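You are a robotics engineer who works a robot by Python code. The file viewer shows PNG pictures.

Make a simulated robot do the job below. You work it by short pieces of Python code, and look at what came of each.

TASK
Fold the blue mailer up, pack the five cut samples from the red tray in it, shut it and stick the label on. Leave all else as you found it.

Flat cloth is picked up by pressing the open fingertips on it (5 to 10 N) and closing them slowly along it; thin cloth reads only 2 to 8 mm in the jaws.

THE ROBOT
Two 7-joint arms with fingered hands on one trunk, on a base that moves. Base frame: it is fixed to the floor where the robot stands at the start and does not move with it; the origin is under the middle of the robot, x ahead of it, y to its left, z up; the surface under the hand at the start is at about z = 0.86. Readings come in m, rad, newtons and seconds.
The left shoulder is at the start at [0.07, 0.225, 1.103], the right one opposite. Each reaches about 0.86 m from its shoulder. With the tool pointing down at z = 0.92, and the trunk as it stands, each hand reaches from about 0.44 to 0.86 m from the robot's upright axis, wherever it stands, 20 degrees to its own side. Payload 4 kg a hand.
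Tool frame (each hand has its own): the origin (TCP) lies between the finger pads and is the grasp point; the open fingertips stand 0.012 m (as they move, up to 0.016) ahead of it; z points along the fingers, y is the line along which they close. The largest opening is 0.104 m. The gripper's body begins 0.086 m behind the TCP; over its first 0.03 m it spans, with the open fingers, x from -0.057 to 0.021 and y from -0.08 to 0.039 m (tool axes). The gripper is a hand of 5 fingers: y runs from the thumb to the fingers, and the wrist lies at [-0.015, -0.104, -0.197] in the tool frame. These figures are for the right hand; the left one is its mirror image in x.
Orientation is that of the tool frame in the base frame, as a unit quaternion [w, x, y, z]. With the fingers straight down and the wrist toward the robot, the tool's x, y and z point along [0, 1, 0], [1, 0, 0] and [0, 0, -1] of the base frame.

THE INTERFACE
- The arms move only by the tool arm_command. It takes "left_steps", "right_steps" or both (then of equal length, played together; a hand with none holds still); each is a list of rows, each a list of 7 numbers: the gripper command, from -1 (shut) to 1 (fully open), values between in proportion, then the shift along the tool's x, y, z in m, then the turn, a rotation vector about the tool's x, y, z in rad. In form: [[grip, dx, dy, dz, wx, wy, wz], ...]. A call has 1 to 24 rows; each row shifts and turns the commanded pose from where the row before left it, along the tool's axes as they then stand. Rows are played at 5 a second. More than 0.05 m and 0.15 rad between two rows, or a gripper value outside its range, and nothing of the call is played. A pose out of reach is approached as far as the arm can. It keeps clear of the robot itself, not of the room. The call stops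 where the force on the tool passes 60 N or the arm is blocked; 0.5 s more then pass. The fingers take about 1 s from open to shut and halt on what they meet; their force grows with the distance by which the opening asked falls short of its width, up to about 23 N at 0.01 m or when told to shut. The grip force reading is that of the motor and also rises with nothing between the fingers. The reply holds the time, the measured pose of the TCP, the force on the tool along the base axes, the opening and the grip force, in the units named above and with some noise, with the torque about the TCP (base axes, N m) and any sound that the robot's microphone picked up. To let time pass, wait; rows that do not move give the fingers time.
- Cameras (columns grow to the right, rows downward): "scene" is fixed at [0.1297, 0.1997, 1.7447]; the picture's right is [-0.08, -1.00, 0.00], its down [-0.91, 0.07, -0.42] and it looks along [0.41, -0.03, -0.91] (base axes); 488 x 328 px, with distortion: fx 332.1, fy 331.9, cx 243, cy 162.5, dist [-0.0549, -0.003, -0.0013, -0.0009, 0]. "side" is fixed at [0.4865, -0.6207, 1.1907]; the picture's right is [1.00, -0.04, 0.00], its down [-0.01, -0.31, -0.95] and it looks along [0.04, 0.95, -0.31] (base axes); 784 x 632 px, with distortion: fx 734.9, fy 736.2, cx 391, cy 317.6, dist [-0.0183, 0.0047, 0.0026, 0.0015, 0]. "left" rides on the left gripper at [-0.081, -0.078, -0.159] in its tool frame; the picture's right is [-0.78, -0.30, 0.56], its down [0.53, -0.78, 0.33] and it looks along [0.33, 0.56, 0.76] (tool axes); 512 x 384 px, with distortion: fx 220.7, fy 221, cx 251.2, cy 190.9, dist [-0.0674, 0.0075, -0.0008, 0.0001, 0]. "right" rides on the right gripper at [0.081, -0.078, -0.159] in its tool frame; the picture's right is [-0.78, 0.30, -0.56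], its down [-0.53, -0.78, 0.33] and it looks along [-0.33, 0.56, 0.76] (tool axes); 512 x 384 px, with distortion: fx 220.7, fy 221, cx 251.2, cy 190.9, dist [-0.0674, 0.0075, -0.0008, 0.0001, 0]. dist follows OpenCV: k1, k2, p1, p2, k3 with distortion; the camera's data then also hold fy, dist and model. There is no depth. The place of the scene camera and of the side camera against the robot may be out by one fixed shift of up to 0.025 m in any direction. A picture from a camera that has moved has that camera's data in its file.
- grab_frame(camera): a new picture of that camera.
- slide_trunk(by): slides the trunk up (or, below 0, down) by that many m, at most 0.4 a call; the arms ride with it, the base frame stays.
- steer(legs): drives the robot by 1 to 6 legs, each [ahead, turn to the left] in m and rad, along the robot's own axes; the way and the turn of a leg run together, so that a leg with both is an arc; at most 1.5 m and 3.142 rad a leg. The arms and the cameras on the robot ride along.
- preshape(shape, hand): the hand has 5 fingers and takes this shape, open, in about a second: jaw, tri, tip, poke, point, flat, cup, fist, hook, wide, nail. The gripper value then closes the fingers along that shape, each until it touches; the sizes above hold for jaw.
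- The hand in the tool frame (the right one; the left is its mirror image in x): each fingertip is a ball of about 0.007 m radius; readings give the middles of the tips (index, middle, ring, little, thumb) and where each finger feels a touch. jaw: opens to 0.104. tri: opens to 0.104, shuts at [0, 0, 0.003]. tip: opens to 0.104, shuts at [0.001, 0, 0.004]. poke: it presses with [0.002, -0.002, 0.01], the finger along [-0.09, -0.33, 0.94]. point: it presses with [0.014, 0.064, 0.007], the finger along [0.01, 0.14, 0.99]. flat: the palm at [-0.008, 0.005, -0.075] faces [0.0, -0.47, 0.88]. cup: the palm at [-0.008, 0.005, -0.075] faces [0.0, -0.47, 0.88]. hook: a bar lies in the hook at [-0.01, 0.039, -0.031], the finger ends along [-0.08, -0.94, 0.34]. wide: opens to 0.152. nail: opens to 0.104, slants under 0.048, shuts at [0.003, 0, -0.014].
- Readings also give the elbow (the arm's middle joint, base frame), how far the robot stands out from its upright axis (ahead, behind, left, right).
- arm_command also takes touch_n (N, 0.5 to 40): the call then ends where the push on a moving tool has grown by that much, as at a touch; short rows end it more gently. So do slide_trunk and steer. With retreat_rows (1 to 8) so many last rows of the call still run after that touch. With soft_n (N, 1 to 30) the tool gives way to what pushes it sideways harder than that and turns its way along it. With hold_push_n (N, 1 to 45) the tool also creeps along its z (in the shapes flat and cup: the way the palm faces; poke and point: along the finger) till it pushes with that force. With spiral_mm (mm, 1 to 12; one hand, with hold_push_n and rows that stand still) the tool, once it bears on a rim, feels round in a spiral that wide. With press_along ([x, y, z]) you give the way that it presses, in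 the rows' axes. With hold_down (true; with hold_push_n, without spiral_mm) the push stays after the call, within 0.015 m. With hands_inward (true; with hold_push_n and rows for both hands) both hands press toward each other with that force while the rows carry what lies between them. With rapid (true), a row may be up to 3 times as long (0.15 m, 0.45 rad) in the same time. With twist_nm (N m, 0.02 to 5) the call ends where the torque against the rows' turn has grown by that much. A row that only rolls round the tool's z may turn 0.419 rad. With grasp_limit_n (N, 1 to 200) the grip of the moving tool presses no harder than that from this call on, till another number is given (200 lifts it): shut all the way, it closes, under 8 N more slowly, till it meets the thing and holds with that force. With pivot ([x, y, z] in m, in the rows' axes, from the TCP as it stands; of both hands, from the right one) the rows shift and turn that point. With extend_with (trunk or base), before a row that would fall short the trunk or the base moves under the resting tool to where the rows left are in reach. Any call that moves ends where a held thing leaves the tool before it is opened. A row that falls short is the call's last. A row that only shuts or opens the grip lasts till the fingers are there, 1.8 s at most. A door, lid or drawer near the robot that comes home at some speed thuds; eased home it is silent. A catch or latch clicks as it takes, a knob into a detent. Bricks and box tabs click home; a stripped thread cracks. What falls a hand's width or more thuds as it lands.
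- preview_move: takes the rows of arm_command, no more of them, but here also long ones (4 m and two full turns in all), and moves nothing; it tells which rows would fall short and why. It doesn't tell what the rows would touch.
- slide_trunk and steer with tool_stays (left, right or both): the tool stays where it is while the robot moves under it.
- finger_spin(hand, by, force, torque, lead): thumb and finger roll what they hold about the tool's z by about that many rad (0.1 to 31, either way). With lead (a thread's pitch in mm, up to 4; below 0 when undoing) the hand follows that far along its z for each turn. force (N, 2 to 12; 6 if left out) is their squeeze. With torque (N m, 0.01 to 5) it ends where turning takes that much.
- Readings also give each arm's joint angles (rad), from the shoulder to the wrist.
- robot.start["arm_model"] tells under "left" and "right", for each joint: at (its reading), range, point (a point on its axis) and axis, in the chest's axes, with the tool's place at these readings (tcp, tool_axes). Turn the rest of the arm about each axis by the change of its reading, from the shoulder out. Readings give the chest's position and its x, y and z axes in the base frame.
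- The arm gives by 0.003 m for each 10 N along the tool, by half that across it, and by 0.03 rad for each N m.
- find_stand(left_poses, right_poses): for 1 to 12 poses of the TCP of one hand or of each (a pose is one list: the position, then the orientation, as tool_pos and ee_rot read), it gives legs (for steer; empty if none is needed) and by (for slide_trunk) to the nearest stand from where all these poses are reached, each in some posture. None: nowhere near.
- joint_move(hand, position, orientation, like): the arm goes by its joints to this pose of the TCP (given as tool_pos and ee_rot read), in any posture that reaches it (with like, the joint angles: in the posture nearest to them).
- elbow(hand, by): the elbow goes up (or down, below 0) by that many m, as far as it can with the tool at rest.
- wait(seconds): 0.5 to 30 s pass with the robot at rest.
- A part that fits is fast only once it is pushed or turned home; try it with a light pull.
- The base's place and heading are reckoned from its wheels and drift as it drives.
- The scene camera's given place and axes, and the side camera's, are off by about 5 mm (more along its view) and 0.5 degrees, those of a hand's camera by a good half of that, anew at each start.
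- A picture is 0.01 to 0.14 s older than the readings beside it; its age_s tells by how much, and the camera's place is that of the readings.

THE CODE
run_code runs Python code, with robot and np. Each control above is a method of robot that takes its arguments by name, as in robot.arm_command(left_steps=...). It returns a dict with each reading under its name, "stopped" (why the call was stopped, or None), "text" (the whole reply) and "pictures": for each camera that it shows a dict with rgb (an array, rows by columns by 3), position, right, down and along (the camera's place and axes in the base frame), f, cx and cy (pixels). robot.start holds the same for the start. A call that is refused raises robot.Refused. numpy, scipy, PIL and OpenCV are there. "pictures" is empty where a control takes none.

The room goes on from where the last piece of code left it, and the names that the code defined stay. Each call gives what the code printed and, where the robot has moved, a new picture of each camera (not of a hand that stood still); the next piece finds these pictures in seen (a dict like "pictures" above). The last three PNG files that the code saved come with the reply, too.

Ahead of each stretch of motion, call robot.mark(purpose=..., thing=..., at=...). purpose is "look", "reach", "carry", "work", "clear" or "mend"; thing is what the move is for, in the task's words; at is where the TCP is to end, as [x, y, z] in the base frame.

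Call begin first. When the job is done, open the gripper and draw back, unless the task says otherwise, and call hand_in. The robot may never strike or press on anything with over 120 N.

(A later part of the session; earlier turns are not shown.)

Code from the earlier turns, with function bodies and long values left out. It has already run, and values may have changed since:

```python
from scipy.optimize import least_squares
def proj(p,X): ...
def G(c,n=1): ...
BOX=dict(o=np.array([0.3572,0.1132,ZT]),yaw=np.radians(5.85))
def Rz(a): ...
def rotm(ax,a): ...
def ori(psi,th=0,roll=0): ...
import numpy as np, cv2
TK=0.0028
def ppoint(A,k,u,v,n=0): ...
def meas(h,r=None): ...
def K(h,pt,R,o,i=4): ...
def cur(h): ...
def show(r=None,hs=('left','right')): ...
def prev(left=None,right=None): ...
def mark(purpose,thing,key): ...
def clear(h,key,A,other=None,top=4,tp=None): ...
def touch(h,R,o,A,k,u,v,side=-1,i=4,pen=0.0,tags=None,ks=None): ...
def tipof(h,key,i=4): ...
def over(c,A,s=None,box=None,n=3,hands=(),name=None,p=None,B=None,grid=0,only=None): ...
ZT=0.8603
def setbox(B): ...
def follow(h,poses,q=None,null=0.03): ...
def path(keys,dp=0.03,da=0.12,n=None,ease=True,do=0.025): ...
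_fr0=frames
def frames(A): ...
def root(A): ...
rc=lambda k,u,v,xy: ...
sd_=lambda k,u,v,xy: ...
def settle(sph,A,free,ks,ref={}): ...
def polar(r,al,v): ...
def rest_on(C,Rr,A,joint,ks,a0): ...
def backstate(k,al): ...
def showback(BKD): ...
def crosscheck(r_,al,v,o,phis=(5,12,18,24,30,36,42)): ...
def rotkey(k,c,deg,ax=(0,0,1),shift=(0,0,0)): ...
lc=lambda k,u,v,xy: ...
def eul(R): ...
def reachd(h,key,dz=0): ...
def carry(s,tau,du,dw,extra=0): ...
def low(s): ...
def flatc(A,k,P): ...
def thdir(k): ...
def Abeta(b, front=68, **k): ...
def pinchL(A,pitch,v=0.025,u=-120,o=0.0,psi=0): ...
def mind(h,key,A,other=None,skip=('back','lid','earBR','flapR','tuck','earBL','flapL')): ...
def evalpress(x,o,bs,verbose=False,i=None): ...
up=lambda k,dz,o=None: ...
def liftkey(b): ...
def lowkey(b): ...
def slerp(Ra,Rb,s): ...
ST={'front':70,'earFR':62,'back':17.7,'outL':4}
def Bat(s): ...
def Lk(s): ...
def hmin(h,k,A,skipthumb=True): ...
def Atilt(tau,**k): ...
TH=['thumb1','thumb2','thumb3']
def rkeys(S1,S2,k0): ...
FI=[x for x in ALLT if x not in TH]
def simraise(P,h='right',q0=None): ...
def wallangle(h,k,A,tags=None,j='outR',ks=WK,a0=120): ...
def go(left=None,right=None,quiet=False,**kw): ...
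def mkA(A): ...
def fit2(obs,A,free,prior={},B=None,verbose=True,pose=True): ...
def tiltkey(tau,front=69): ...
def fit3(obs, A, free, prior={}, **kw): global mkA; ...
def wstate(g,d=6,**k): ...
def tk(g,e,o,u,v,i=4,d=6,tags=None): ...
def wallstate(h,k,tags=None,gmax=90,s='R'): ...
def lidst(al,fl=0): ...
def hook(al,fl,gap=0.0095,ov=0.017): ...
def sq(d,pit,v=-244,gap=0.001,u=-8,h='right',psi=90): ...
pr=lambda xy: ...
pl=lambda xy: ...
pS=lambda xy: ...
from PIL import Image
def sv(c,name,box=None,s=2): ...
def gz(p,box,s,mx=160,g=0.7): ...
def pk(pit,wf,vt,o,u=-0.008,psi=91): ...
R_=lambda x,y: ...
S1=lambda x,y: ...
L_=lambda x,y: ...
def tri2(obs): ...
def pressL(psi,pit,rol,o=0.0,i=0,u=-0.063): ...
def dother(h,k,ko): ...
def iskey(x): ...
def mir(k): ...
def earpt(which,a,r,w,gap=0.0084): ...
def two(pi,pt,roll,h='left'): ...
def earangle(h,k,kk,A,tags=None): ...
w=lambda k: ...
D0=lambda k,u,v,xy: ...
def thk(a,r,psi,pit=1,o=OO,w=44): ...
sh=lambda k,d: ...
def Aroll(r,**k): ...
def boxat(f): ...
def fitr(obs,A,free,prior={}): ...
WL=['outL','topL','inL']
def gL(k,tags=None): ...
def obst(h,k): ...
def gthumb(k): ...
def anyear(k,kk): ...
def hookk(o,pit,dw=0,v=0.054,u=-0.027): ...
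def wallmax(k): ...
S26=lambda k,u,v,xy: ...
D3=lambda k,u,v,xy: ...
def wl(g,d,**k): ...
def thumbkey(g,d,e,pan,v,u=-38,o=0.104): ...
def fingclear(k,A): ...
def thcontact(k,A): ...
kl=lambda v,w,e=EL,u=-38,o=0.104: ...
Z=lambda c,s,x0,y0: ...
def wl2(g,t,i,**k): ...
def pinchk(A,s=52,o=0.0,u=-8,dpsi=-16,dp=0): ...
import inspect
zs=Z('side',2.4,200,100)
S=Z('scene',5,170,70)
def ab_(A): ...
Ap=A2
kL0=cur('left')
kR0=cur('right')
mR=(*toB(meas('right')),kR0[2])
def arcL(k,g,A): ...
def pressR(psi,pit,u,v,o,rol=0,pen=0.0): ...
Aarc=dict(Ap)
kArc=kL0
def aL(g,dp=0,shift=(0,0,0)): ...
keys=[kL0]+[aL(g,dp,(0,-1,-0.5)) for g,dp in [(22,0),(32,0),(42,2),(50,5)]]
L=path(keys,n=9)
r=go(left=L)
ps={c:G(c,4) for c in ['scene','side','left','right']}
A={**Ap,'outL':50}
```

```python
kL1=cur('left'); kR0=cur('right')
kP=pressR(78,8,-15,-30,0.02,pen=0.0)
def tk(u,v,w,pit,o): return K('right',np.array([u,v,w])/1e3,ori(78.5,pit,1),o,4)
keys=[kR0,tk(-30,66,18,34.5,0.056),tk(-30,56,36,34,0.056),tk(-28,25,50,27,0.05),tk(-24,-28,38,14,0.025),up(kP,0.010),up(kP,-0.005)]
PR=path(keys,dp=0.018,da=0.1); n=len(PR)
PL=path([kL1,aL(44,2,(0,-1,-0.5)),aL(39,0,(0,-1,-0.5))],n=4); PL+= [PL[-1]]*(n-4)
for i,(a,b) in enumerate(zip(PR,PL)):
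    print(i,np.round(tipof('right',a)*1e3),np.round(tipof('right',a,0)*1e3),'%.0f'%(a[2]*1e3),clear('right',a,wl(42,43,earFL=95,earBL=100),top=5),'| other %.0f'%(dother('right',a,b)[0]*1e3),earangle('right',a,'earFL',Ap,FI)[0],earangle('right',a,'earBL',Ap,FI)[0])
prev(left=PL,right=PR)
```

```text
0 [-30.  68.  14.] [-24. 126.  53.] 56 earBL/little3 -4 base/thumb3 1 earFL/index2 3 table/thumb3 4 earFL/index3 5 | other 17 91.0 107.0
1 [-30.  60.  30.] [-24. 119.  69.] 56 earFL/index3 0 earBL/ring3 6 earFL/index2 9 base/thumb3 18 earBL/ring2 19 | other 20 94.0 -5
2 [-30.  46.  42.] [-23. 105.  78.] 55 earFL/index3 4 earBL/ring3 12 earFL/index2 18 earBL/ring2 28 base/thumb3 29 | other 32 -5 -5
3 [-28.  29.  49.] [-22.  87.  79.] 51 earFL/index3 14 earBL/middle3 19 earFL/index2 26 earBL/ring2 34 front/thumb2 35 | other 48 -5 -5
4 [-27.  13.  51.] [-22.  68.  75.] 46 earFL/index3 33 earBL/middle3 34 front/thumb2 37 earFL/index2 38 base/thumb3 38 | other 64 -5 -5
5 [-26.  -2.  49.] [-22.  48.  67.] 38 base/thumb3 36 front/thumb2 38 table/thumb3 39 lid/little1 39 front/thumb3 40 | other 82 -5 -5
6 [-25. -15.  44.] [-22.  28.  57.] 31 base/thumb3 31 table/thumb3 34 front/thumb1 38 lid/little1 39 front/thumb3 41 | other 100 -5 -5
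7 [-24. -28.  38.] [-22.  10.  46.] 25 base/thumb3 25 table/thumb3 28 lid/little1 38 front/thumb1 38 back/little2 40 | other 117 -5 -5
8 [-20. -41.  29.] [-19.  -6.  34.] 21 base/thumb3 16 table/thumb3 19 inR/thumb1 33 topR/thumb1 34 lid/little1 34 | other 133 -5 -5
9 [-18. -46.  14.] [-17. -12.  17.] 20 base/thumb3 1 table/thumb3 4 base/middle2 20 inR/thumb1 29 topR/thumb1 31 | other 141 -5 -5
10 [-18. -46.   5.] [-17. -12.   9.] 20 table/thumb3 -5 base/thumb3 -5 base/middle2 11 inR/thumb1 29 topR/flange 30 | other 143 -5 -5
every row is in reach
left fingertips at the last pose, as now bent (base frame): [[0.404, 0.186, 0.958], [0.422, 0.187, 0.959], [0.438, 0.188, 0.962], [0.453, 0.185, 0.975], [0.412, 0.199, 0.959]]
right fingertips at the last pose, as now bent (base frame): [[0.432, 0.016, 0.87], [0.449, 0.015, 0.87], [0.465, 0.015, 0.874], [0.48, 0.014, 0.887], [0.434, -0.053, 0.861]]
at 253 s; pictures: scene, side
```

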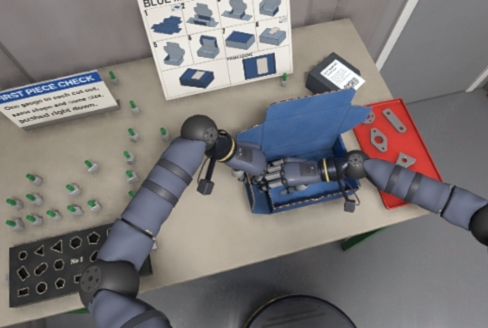

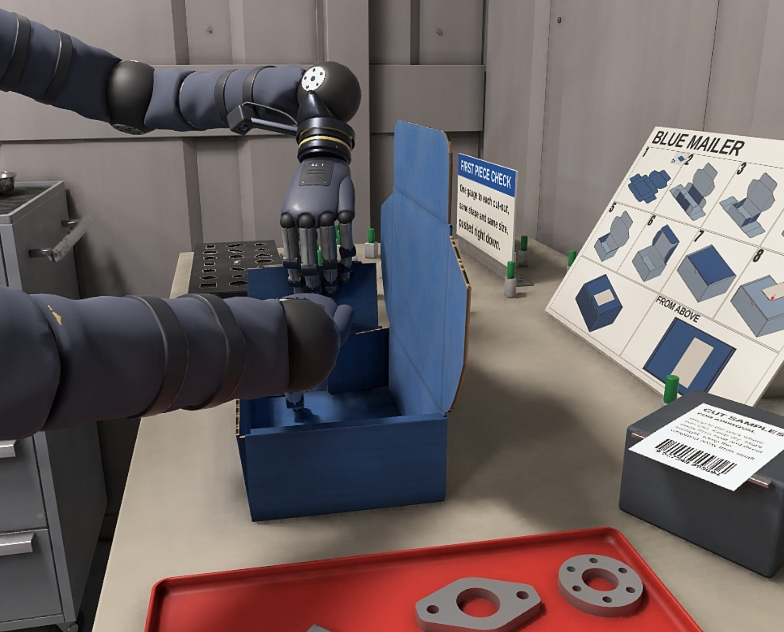

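```python
PR=[kR0,sh(kR0,(0,-0.5,3))]+PR[:9]+[up(kP,0.008),up(kP,0.001),up(kP,-0.0035)]
PL=path([kL1,aL(44,2,(0,-1,-0.5)),aL(39,0,(0,-1,-0.5))],n=3)
mark('reach','blue mailer: hold its base down',kP)
r=go(left=PL,right=PR)
ps={c:G(c,4) for c in ['scene','side','left','right']}
A={**Ap,'outL':39}
over('side',A,p=ps['side'],name='a.png'); over('scene',A,p=ps['scene'],s=5,box=(170,70,410,250),name='b.png'); over('right',A,p=ps['right'],name='c.png');
```

```text
t 255.9 stopped: None
left tcp [ -7.1 183.9  99.1] err [ 0.1  2.3 -1.5] rot err 0.009 F [ 0.5 -1.2 -4.2] open 0.0 ff 23.2 
    thumb [ -5.6 191.6  96.4] index [-14.1 180.1  95.5] q [ 1.03  0.66 -1.11  1.35  1.81 -1.34 -1.3 ] elbow [0.16 0.44 1.15]
right tcp [-14.  -30.7  17.7] err [ 1.  -0.7  6.3] rot err 0.003 F [-0.3  0.1 13.9] open 0.0207 ff 0.0 
    thumb [-17.9 -40.9  15.1] index [-15.5 -12.6  16.3] q [ 1.18  0.61 -1.67  1.38  2.02 -0.63 -1.04] elbow [ 0.26 -0.37  1.18]
   | left_touch: [[-0.0069, 0.0019, 0.0041], [0.0095, -0.0019, 0.0024], [0.0268, -0.0056, -0.0001], -, [0.0012, -0.0031, 0.0014]]
   | right_touch: [-, -, -, -, [0.0047, -0.0135, 0.0103]]
   | left joints allow a turn about the tool's z of: [1.92, -3.84]
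   | right joints allow a turn about the tool's z of: [0.175, -2.269]
   | stops so far: 1, the hardest at 60 N
at 256 s; pictures: scene, right, left, side, a.png, b.png, c.png
```

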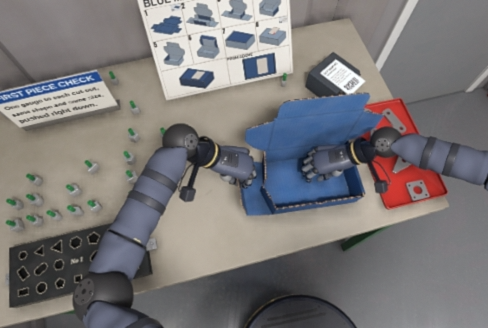

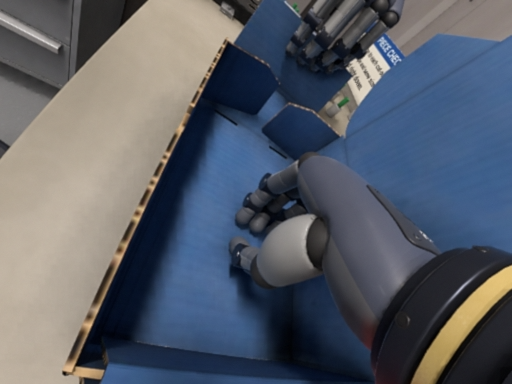

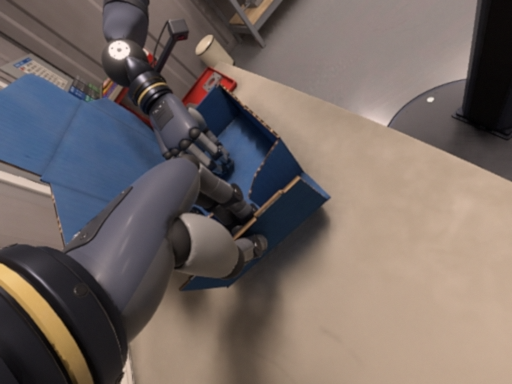

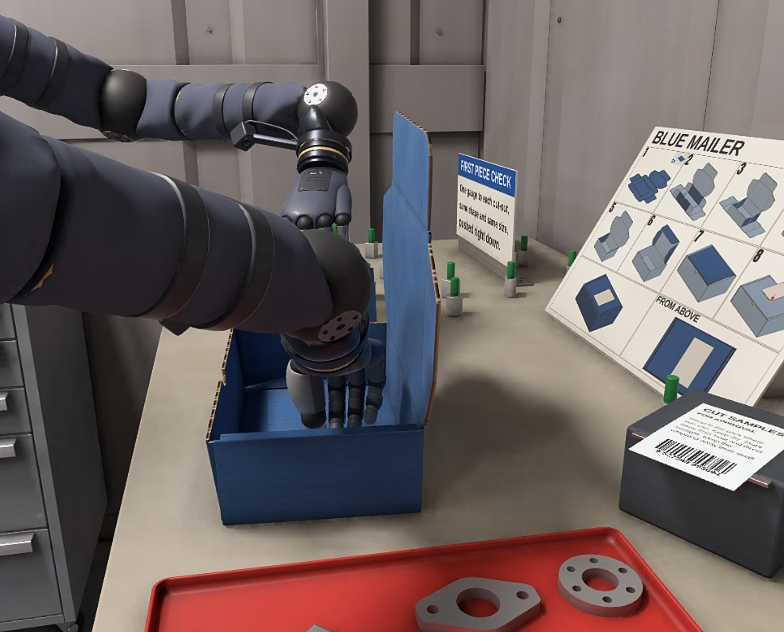

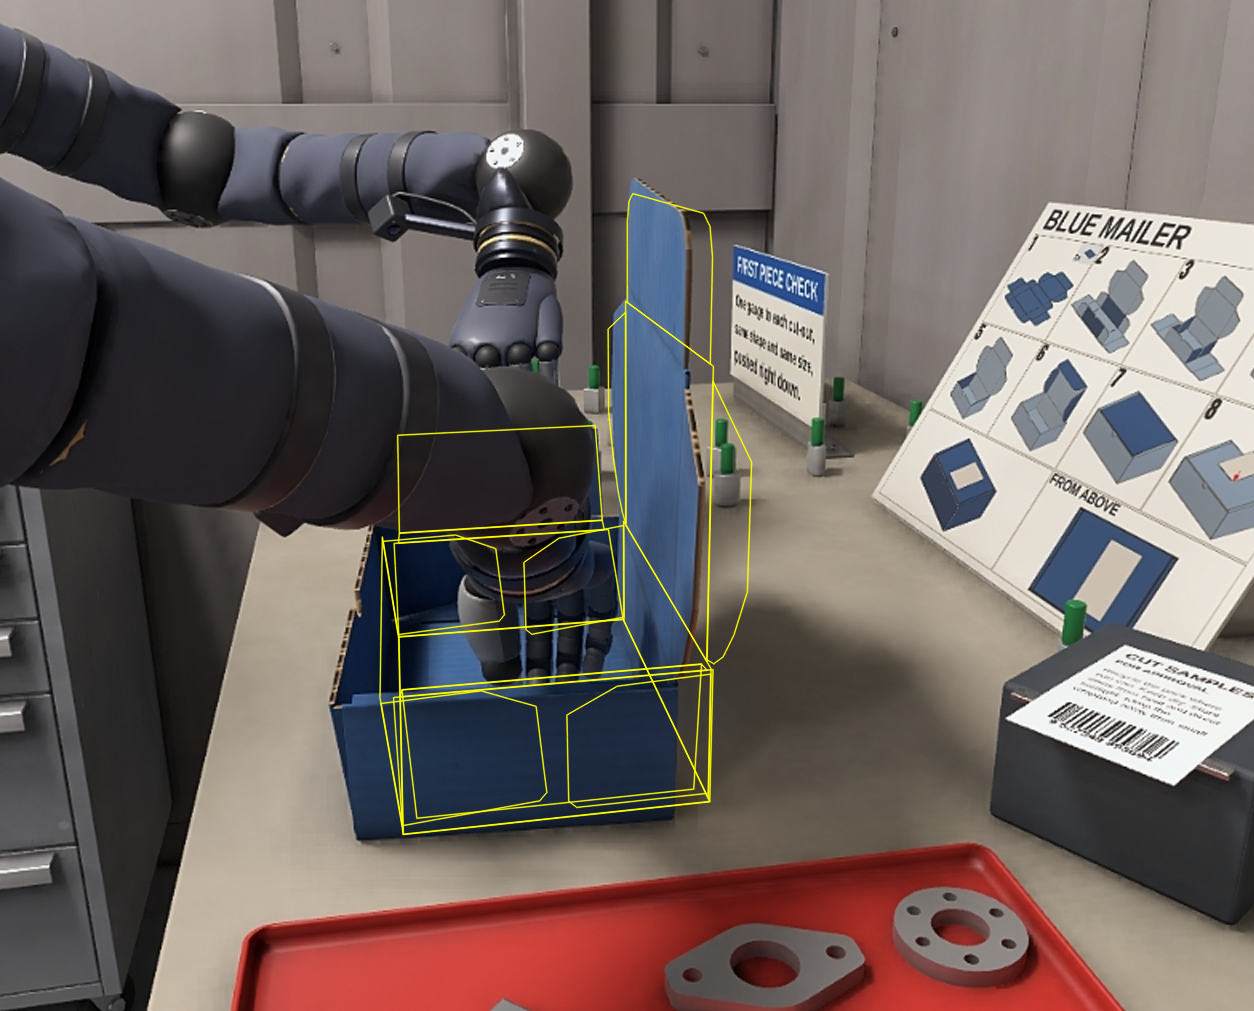

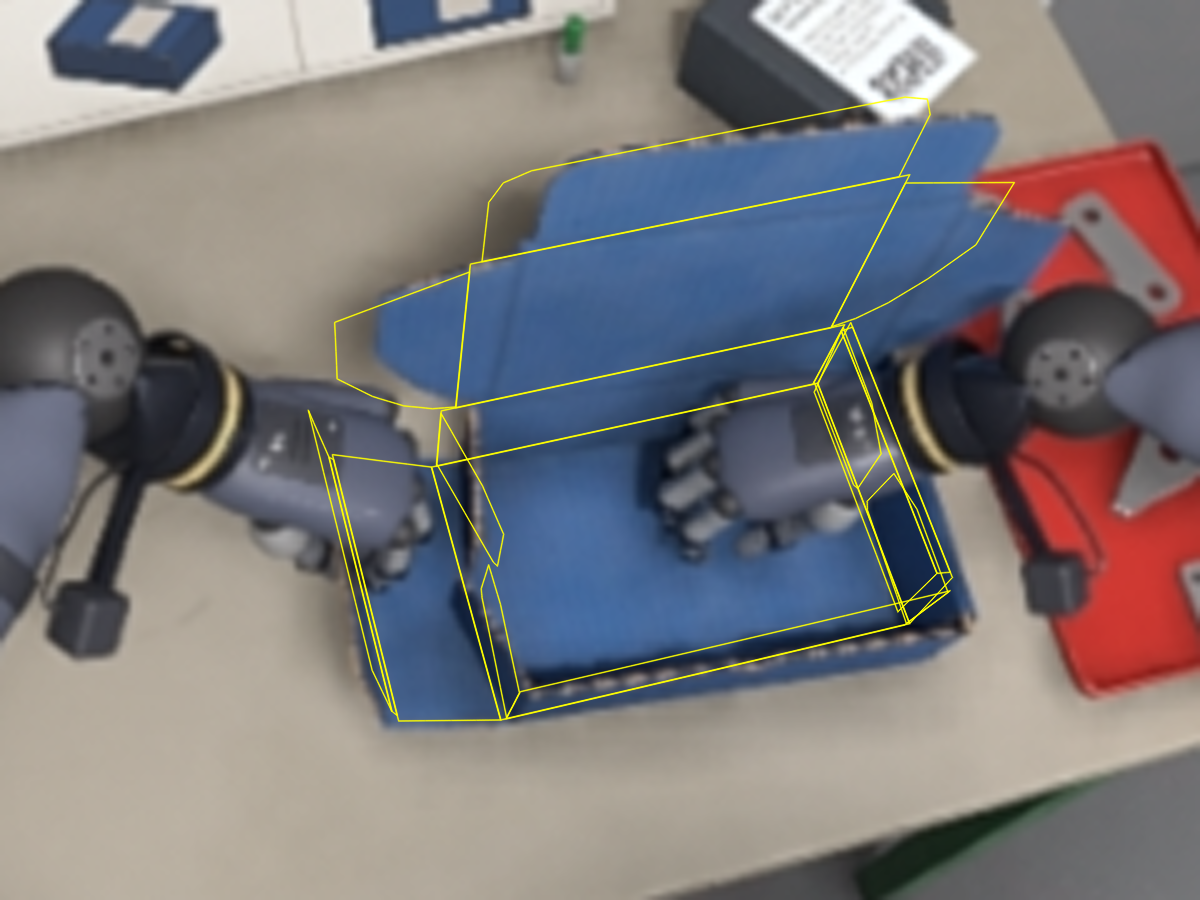

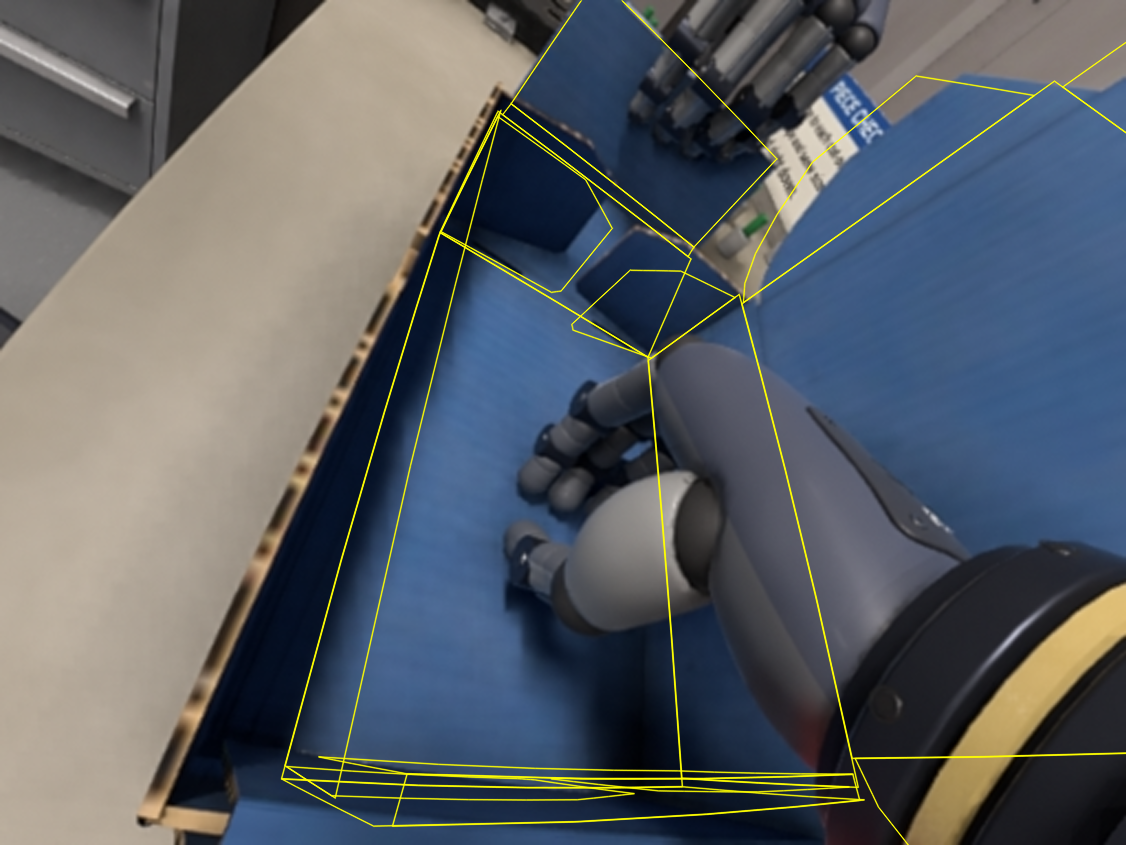

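```python
sv('side','a.png',(200,100,560,620),2.4); sv('left','b.png',None,2.2); Image.fromarray(gz(ps['right'],(0,0,512,384),2.2,200,0.75)).save('c.png')
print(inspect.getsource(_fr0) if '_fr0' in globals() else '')
```

```text
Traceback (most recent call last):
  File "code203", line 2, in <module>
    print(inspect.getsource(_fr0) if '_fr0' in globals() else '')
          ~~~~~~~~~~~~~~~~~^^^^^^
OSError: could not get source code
at 256 s; pictures: a.png, b.png, c.png
```

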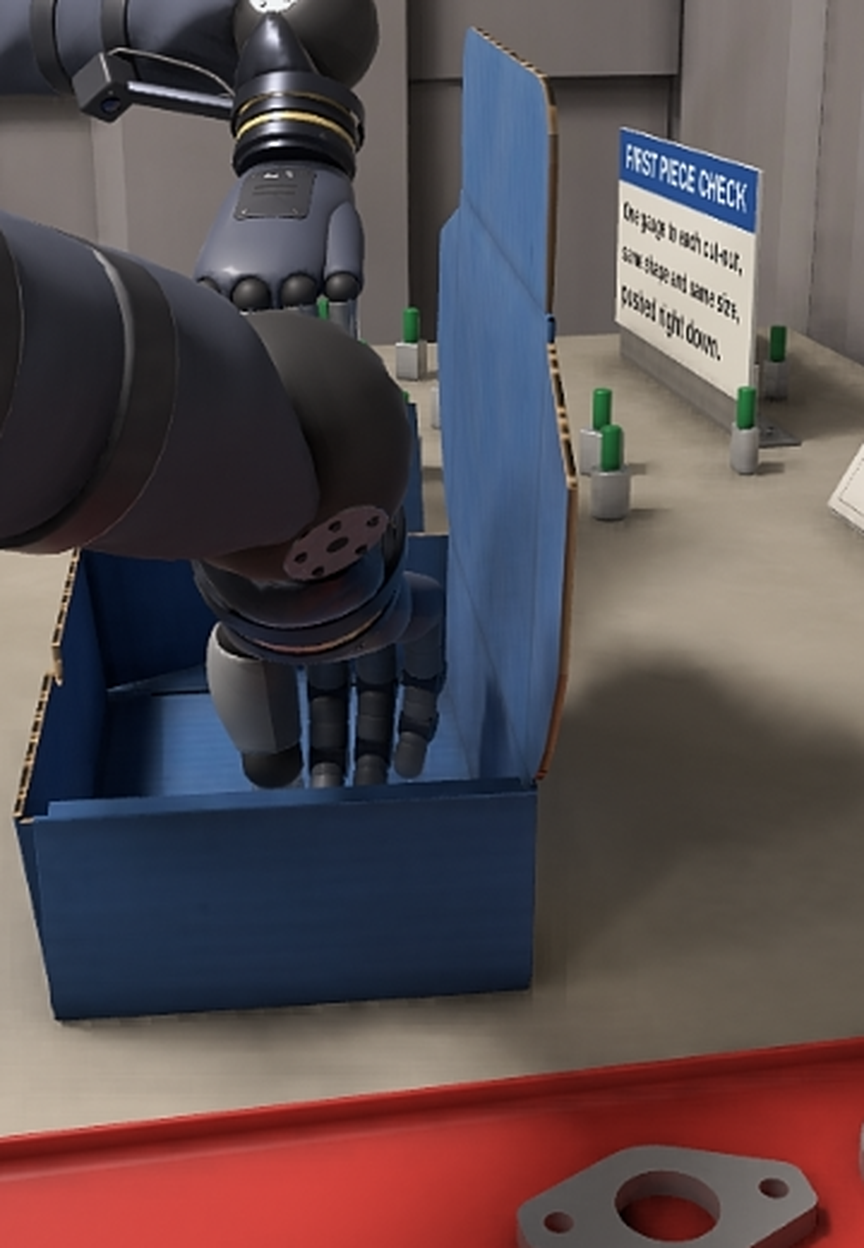

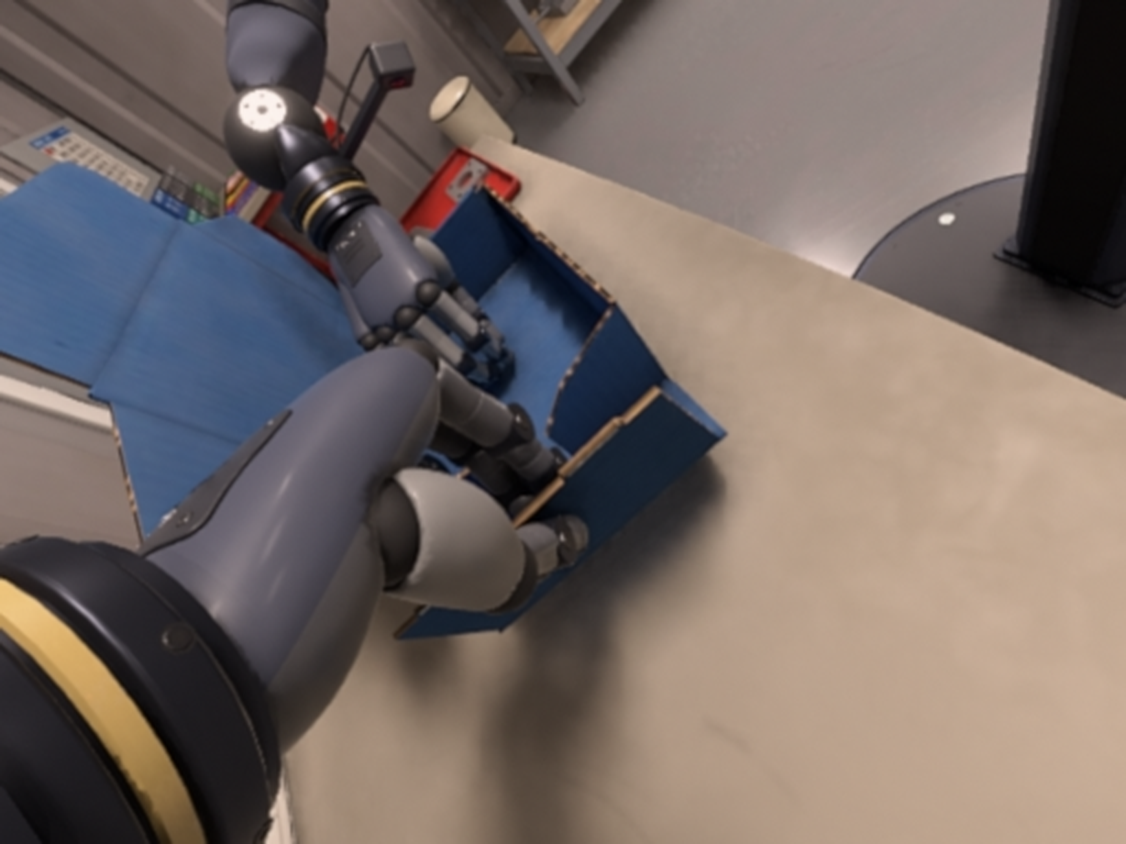

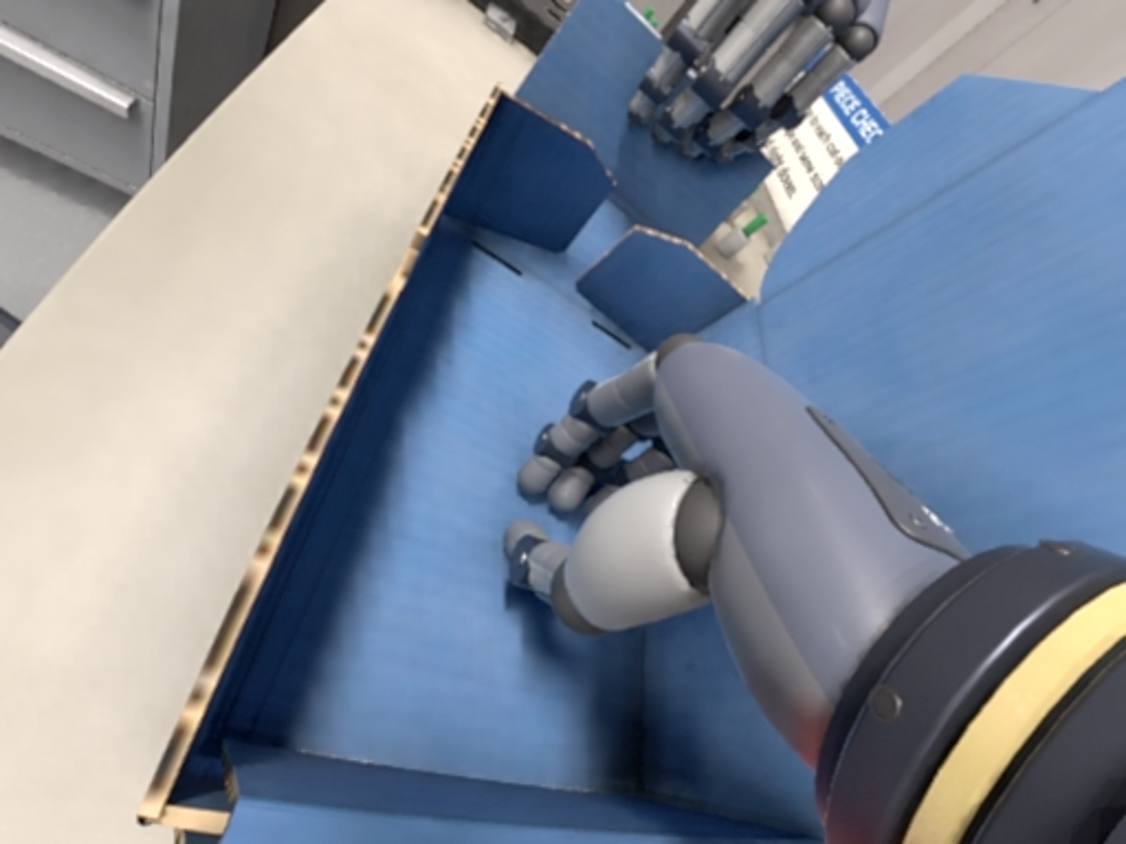

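```python
obs=[zs('outR',77,-192,(534,793)),zs('outR',-77,-192,(37,818)),zs('base',-77,-118,(56,1018)),zs('base',77,-118,(530,986)),zs('front',-150,-115,(21,819)),zs('back',150,115,(447,536)),zs('flapR',271,-171,(573,484)),zs('flapL',271,171,(441,228)),
 S('outL',-77,192,(384,724)),S('front',-150,115,(528,692)),S('back',150,115,(472,408)),S('flapR',271,-171,(1071,228)),S('flapL',271,171,(381,308)),S('front',-150,-115,(965,625)),
 rc('front',-150,115,(498,89)),rc('front',-150,-115,(150,818)),rc('earFL',-132,187,(614,182)),rc('earFL',-82,186,(563,252)),rc('earBL',82,186,(577,285)),rc('earBL',132,187,(635,227)),rc('back',150,115,(755,300)),rc('flapL',271,171,(963,75)),
 lc('outL',-77,192,(726,433)),lc('inL',-70,268.5,(657,391)),lc('inL',70,268.5,(397,636)),lc('outL',77,192,(502,630)),lc('front',-150,115,(612,303)),lc('front',-150,-115,(482,188)),lc('base',-77,118,(668,378))]
A2,B2=fitr(obs,{**Ap,'earFL':75,'earBL':80,'outL':25,'roll':3},['roll','front','back','lid','outL','topL','inL','earFL','earBL'],prior={'topL':(28,6)})
print(ab_(A2))
over('right',A2,p=ps['right'],name='c.png',B=B2);over('left',A2,p=ps['left'],name='b.png',B=B2);
```

```text
{'roll': 3.0, 'front': 83.9, 'back': 90.9, 'lid': -1.8, 'outL': 31.8, 'topL': 29.8, 'inL': 20.7, 'earFL': 62.0, 'earBL': 58.4} o [0.4356 0.0021 0.8603] yaw 4.08 res [ -0.   -0.7   0.5  -0.2  -0.    2.9   0.5   3.5  -2.8  -0.4   1.3   7.4  -0.2  -4.4  -0.3  12.9   2.4  -0.3   0.4   1.5   0.1   0.9  -1.6  -1.9  -2.6   1.    1.3   1.
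  -4.3   7.8   0.7  -0.3  -8.5   1.1  -7.5   0.2   1.5   0.1  -0.7   0.8  -7.6   4.  -14.7   7.   -1.8  -0.   -0.2   1.5   3.2  -2.2   0.4  -2.    7.3   5.5   1.3  -2.8
   4.7   5.    0.3]
82.30858896685424
at 256 s; pictures: c.png, b.png
```

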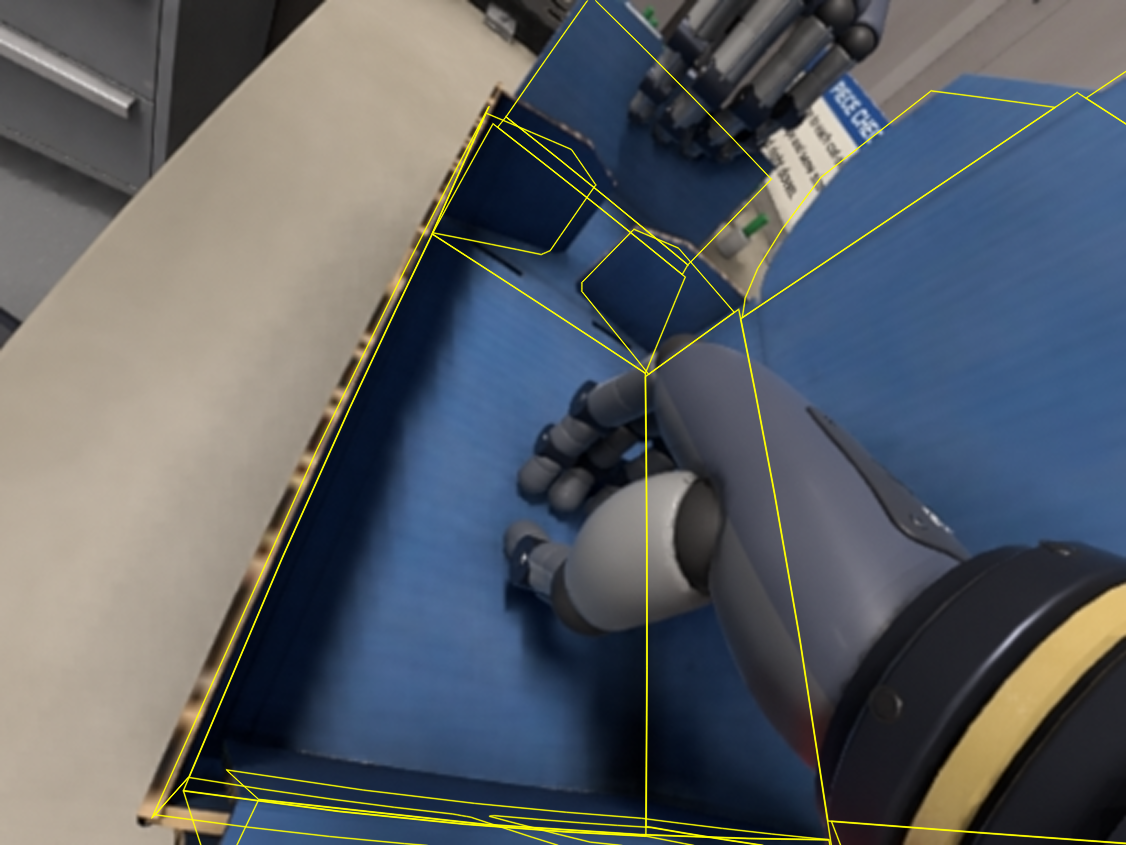

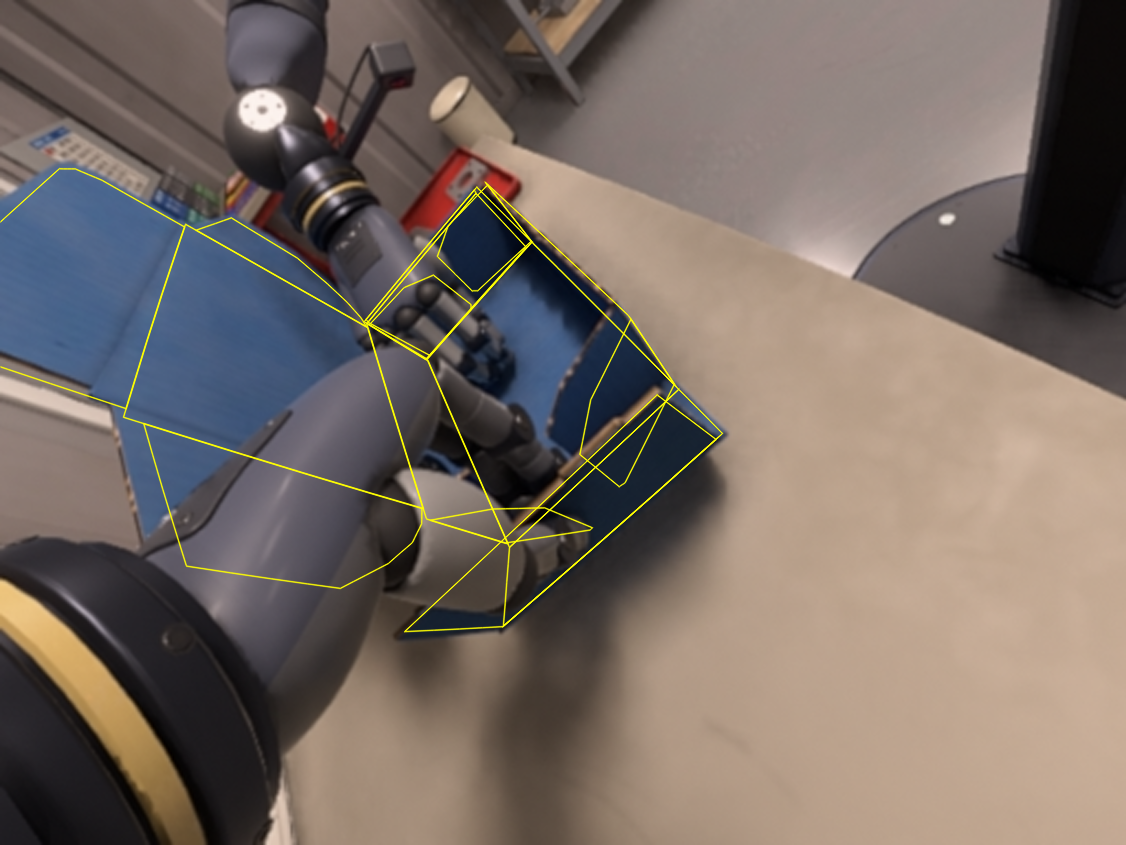

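```python
def fit6(obs,A,free,prior={},B=None,x0=None):
    B=B or BOX
    def T(x):
        R=Rz(B['yaw']+np.radians(x[-4]))@rotm([1,0,0],np.radians(x[-3]))@rotm([0,1,0],np.radians(x[-2]))
        t=B['o']+np.array([x[-6],x[-5],x[-1]])/1e3; return R,t
    def rs(x):
        A2=dict(A); A2.update(dict(zip(free,x))); R,t=T(x)
        low=min((R@np.array([a*0.077,b*0.119,0]))[2] for a in (-1,1) for b in (-1,1))+x[-1]/1e3
        return np.concatenate([proj(p,R@ppoint(A2,k,u,v)+t)[0]-uv for p,k,u,v,uv in obs]+[[(A2[k]-m)/sd for k,(m,sd) in prior.items()],[low/0.0007]])
    s=least_squares(rs,[A.get(k,0) for k in free]+(x0 or [0,0,0,1,0.1,2]),loss='soft_l1'); A2=dict(A); A2.update(dict(zip(free,s.x))); R,t=T(s.x)
    print({k:round(float(A2[k]),1) for k in free},'o',np.round(t,4),'yaw %.2f roll %.2f pitch %.2f'%(np.degrees(B['yaw'])+s.x[-4],s.x[-3],s.x[-2]),'res',np.round(s.fun,1)); return A2,R,t,s.x
A3={k:v for k,v in Ap.items() if k not in('roll','dw')}
A2,Rb,tb,xb=fit6(obs,{**A3,'earFL':75,'earBL':80,'outL':25},['front','back','lid','outL','topL','inL','earFL','earBL'],prior={'topL':(28,6)})
print(ab_(A2))
```

```text
{'front': 84.3, 'back': 90.6, 'lid': -1.5, 'outL': 25.4, 'topL': 27.3, 'inL': 29.5, 'earFL': 70.5, 'earBL': 77.3} o [0.4351 0.0048 0.8654] yaw 4.14 roll 2.33 pitch -0.17 res [-0.5 -1.1 -0.2  0.1  0.   0.9 -0.3  0.9 -2.7 -0.5  1.  -1.4  0.5  0.6 -0.5  2.4  0.5 -0.3  0.9  0.4  0.5 -0.6  0.1 -1.6 -0.3 -1.6  1.4  1.   0.9 -1.2  0.5  1.1  0.1
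  0.4 -0.8 -0.3  0.1  0.2 -0.2 -0.3 -0.7 -0.9 -0.8 -1.4  0.1  1.1 -0.2  0.3 -0.5 -0.  -0.9  1.4  2.9  0.6  1.1 -2.9  3.   2.8 -0.1  0. ]
82.28996521077028
at 256 s; pictures: none, as the robot has not moved
```

```python
At=dict(A2)
pW,RW=meas('left'); Rf,tf=frames(At)['inL']
REL=((Rb@Rf).T@(pW-(Rb@tf+tb)),(Rb@Rf).T@RW)      # hand pose in the inner panel's frame
print('pinch at',REL[0]*1e3)
setbox(dict(o=np.array([tb[0],tb[1],ZT]),yaw=BOX['yaw']+np.radians(xb[-4])))
def pinchrel(g,t,i,dp=0):
    Rf,tf=frames(wl2(g,t,i))['inL']; return (Rf@REL[0]+tf,rotm([1,0,0],np.radians(-dp))@Rf@REL[1],0.0)
kL1=cur('left'); kR1=cur('right'); print(np.round(kL1[0]*1e3),eul(kL1[1]),np.round(kR1[0]*1e3),eul(kR1[1]))
for g,t,i in [(27.7,27.3,29.5),(20,26,22),(17,25,20),(50,25,20),(85,22,16)]:
    k=pinchrel(g,t,i); print(g,np.round(k[0]*1e3),eul(k[1]))
kLlow=pinchrel(17,25,20)
def tk(u,v,w,pit,o,psi=84,rol=1): return K('right',np.array([u,v,w])/1e3,ori(psi,pit,rol),o,4)
Alow=wl2(17,25,20,earFL=62,earBL=64,front=85)
for psi,pit,o,u in [(78,27,0.075,-31),(84,27,0.075,-25),(88,27,0.075,-20),(84,24,0.082,-25),(84,30,0.07,-25)]:
    print('---',psi,pit,o)
    for v,w in [(80,14),(45,10)]:
        k=tk(u,v,w,pit,o,psi); q,e,_=follow('right',path([kR1,k]))[-1]
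        print([np.round(tipof('right',k,i)*1e3) for i in range(4)],clear('right',k,Alow if v>60 else {**Alow,'earFL':140,'earBL':140},top=6),'other %.0f'%(dother('right',k,kLlow)[0]*1e3),earangle('right',k,'earFL',Alow,FI),earangle('right',k,'earBL',Alow,FI),np.round(q,2),round(e,4))
```

```text
pinch at [ -8.4775 246.7514   2.087 ]
[ -9. 189. 101.] [-101.5    4.     1.2] [ -0. -23.  11.] [82.4  8.   0. ]
27.7 [ -8. 191.  89.] [-101.7    3.6    1.1]
20 [ -8. 210.  76.] [-100.9   19.8    4.4]
17 [ -8. 216.  70.] [-100.4   25.8    5.5]
50 [ -8. 163. 112.] [-101.7   -6.6   -1. ]
85 [ -8.  96. 121.] [-99.9 -34.2  -6.3]
--- 78 27 0.075
[array([-20., 159.,  54.]), array([ -3., 156.,  53.]), array([ 13., 152.,  56.]), array([ 26., 139.,  71.])] earBL/ring3 -3 earFL/index3 1 base/thumb3 1 earFL/index2 3 table/thumb3 4 earBL/ring2 8 other 28 (np.float64(61.0), np.str_('index3')) (np.float64(70.0), np.str_('little3')) [ 0.94  0.44 -1.45  1.41  1.96 -0.39 -1.03] 0.0
[array([-20., 124.,  50.]), array([ -3., 121.,  49.]), array([ 13., 117.,  52.]), array([ 26., 104.,  67.])] base/thumb3 -2 table/thumb3 0 earFL/thumb3 7 base/thumb2 17 earFL/thumb2 19 earBL/little3 22 other 63 (np.float64(94.0), np.str_('index2')) (np.float64(111.0), np.str_('little3')) [ 0.91  0.52 -1.41  1.44  2.03 -0.43 -1.13] 0.0
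--- 84 27 0.075
[array([-22., 160.,  54.]), array([ -5., 158.,  53.]), array([ 12., 156.,  56.]), array([ 26., 145.,  71.])] earBL/little3 0 base/thumb3 1 earFL/index3 2 earFL/index2 3 table/thumb3 4 earBL/ring2 10 other 26 (np.float64(60.0), np.str_('index3')) (np.float64(62.0), np.str_('ring3')) [ 0.92  0.4  -1.36  1.31  2.05 -0.56 -1.2 ] 0.0
[array([-22., 125.,  50.]), array([ -5., 123.,  49.]), array([ 12., 121.,  52.]), array([ 26., 110.,  67.])] base/thumb3 -2 table/thumb3 0 earFL/thumb3 9 base/thumb2 17 earFL/thumb2 20 earBL/little2 26 other 60 (np.float64(93.0), np.str_('index2')) (np.float64(105.0), np.str_('little3')) [ 0.9   0.48 -1.34  1.34  2.1  -0.6  -1.27] 0.0
--- 88 27 0.075
[array([-23., 160.,  54.]), array([ -6., 160.,  53.]), array([ 11., 158.,  56.]), array([ 26., 148.,  71.])] base/thumb3 1 earFL/index3 2 earBL/little3 3 earFL/index2 3 table/thumb3 4 earBL/ring2 11 other 24 (np.float64(60.0), np.str_('index3')) (np.float64(59.0), np.str_('ring3')) [ 0.92  0.37 -1.32  1.24  2.09 -0.67 -1.29] 0.0
[array([-23., 125.,  50.]), array([ -6., 125.,  49.]), array([ 11., 123.,  52.]), array([ 26., 113.,  67.])] base/thumb3 -2 table/thumb3 0 earFL/thumb3 12 base/thumb2 17 earFL/thumb2 22 earBL/little2 27 other 59 (np.float64(93.0), np.str_('index2')) (np.float64(101.0), np.str_('little3')) [ 0.9   0.44 -1.31  1.27  2.14 -0.7  -1.35] 0.0
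--- 84 24 0.082
[array([-21., 168.,  52.]), array([ -4., 167.,  51.]), array([ 13., 164.,  55.]), array([ 27., 154.,  70.])] base/thumb3 2 table/thumb3 4 earBL/little3 7 earFL/index2 9 earFL/index3 9 earBL/little2 13 other 18 (-5, None) (-5, None) [ 0.97  0.39 -1.43  1.31  2.   -0.55 -1.11] 0.0
[array([-21., 133.,  48.]), array([ -4., 132.,  47.]), array([ 13., 129.,  51.]), array([ 27., 119.,  66.])] base/thumb3 -2 table/thumb3 0 earFL/thumb3 9 earFL/thumb2 18 base/thumb2 18 outL/middle3 29 other 53 (np.float64(86.0), np.str_('index2')) (np.float64(96.0), np.str_('little3')) [ 0.95  0.47 -1.41  1.35  2.05 -0.58 -1.18] 0.0
--- 84 30 0.07
[array([-23., 153.,  55.]), array([ -6., 152.,  54.]), array([ 11., 149.,  58.]), array([ 25., 138.,  72.])] earBL/ring3 -4 earFL/index3 -4 earFL/index2 0 base/thumb3 1 table/thumb3 4 earBL/ring2 9 other 31 (np.float64(64.0), np.str_('index3')) (np.float64(70.0), np.str_('little3')) [ 0.86  0.41 -1.29  1.31  2.09 -0.59 -1.29] 0.0
[array([-23., 118.,  51.]), array([ -6., 117.,  50.]), array([ 11., 114.,  54.]), array([ 25., 103.,  68.])] base/thumb3 -2 table/thumb3 -0 earFL/thumb3 9 base/thumb2 15 earFL/thumb2 21 earBL/little3 23 other 66 (np.float64(99.0), np.str_('index2')) (np.float64(112.0), np.str_('little3')) [ 0.84  0.48 -1.27  1.33  2.15 -0.62 -1.36] 0.0
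at 256 s; pictures: none, as the robot has not moved
```

```python
kLlow=pinchrel(16,25,20); Alow=wl2(16,25,20,earFL=62,earBL=64,front=85)
def ik_(u,v,w,pit,o,psi=87,rol=1): return K('right',np.array([u,v,w])/1e3,ori(psi,pit,rol),o,0)
keys=[kR1,sh(kR1,(0,2,14)),ik_(-18,55,66,18,0.05),ik_(-22,115,88,25,0.072),ik_(-23,146,84,27,0.076),ik_(-23,162,70,27,0.076),ik_(-23,165,56,27,0.076)]
PR=path(keys,dp=0.016,da=0.1)
for i,a in enumerate(PR):
    print(i,np.round(tipof('right',a)*1e3),np.round(tipof('right',a,0)*1e3),'%.0f'%(a[2]*1e3),clear('right',a,Alow,top=4),'| other %.0f %s'%(dother('right',a,kLlow)[0]*1e3,dother('right',a,kLlow)[1]))
```

```text
0 [ -3. -38.  14.] [-4. -4. 17.] 20 base/thumb3 1 table/thumb3 4 lid/palm 18 back/little1 19 | other 172 middle1-ring2
1 [ -3. -34.  27.] [-5.  2. 32.] 22 base/thumb3 15 table/thumb3 17 lid/palm 19 back/little2 21 | other 165 middle1-ring2
2 [ -7. -28.  36.] [-9. 15. 43.] 29 lid/palm 22 base/thumb3 23 table/thumb3 26 back/little2 26 | other 153 middle1-ring2
3 [-11. -20.  42.] [-13.  31.  53.] 38 lid/palm 26 base/thumb3 29 lid/little3 31 table/thumb3 32 | other 140 middle1-middle2
4 [-14. -11.  46.] [-17.  48.  63.] 47 lid/palm 29 flapR/wrist 33 base/thumb3 33 lid/little3 35 | other 126 middle1-middle1
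5 [-17.  -0.  49.] [-19.  65.  71.] 54 lid/palm 31 flapR/wrist 34 base/thumb3 36 lid/little3 37 | other 113 middle2-middle1
6 [-18.  11.  51.] [-20.  82.  78.] 61 lid/palm 33 flapR/wrist 36 lid/little3 39 base/thumb3 39 | other 97 middle2-middle2
7 [-20.  23.  53.] [-21.  99.  84.] 68 earFL/index3 34 lid/palm 34 earBL/ring3 37 flapR/wrist 38 | other 81 middle2-middle2
8 [-21.  36.  52.] [-22. 115.  88.] 72 earFL/index3 22 earBL/ring3 27 lid/palm 35 earFL/index2 35 | other 66 middle2-middle2
9 [-21.  50.  49.] [-23. 130.  88.] 75 earFL/index3 15 earBL/ring3 22 earFL/index2 29 lid/palm 36 | other 51 middle2-middle2
10 [-22.  64.  44.] [-23. 145.  84.] 76 earFL/index3 12 earBL/ring3 20 earFL/index2 25 base/thumb3 32 | other 37 middle2-middle2
11 [-22.  77.  36.] [-23. 157.  76.] 76 earFL/index3 9 earBL/ring3 16 earFL/index2 21 base/thumb3 24 | other 25 middle2-middle2
12 [-22.  83.  23.] [-23. 164.  63.] 76 earFL/index3 8 earBL/ring3 10 base/thumb3 11 earFL/index2 13 | other 19 middle2-middle2
13 [-22.  84.  16.] [-23. 165.  56.] 76 base/thumb3 3 table/thumb3 6 earFL/index3 7 earBL/little3 7 | other 20 middle2-middle2
at 256 s; pictures: none, as the robot has not moved
```

```python
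PL=path([kL1,pinchrel(26,27,26),pinchrel(20,26,22),kLlow],n=6)
PRa=[kR1,kR1,sh(kR1,(0,0,1)),sh(kR1,(0,0,3))]+path(keys[:4]+[ik_(-23,132,88,26,0.076)],dp=0.026,da=0.1)
mark('mend','blue mailer: hook the left ears in again',PRa[-1])
r=go(left=PL,right=PRa)
ps={c:G(c,4) for c in ['scene','side','left','right']}
over('side',Alow,p=ps['side'],s=2.4,box=(200,100,560,620),name='a.png'); over('scene',Alow,p=ps['scene'],s=5,box=(170,70,410,250),name='b.png'); over('right',Alow,p=ps['right'],name='c.png');
```

```text
t 258.7 stopped: None
left tcp [ -7.6 219.1  69.4] err [0.9 2.1 0.9] rot err 0.008 F [0.3 0.6 0.3] open 0.0 ff 23.0 
    thumb [ -6.6 225.2  63.8] index [-14.5 214.   67.7] q [ 0.85  0.66 -0.94  1.07  2.15 -1.41 -1.77] elbow [0.13 0.43 1.12]
right tcp [-19.3  88.   71.1] err [ 0.2 -1.9 -0. ] rot err 0.008 F [-0.6  0.5 -0.3] open 0.0771 ff 0.1 
    thumb [-21.1  48.   48.7] index [-23.  130.3  87.3] q [ 1.06  0.5  -1.48  1.4   2.2  -0.59 -1.23] elbow [ 0.26 -0.33  1.14]
   | left_touch: [[-0.0069, 0.0017, 0.005], [0.0115, -0.0026, 0.0033], [0.0272, -0.0055, -0.0002], -, [0.0012, -0.0025, 0.0016]]
   | left joints allow a turn about the tool's z of: [1.571, -1.047]
   | right joints allow a turn about the tool's z of: [1.047, -2.269]
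   | stops so far: 1, the hardest at 60 N
at 259 s; pictures: scene, right, left, side, a.png, b.png, c.png
```

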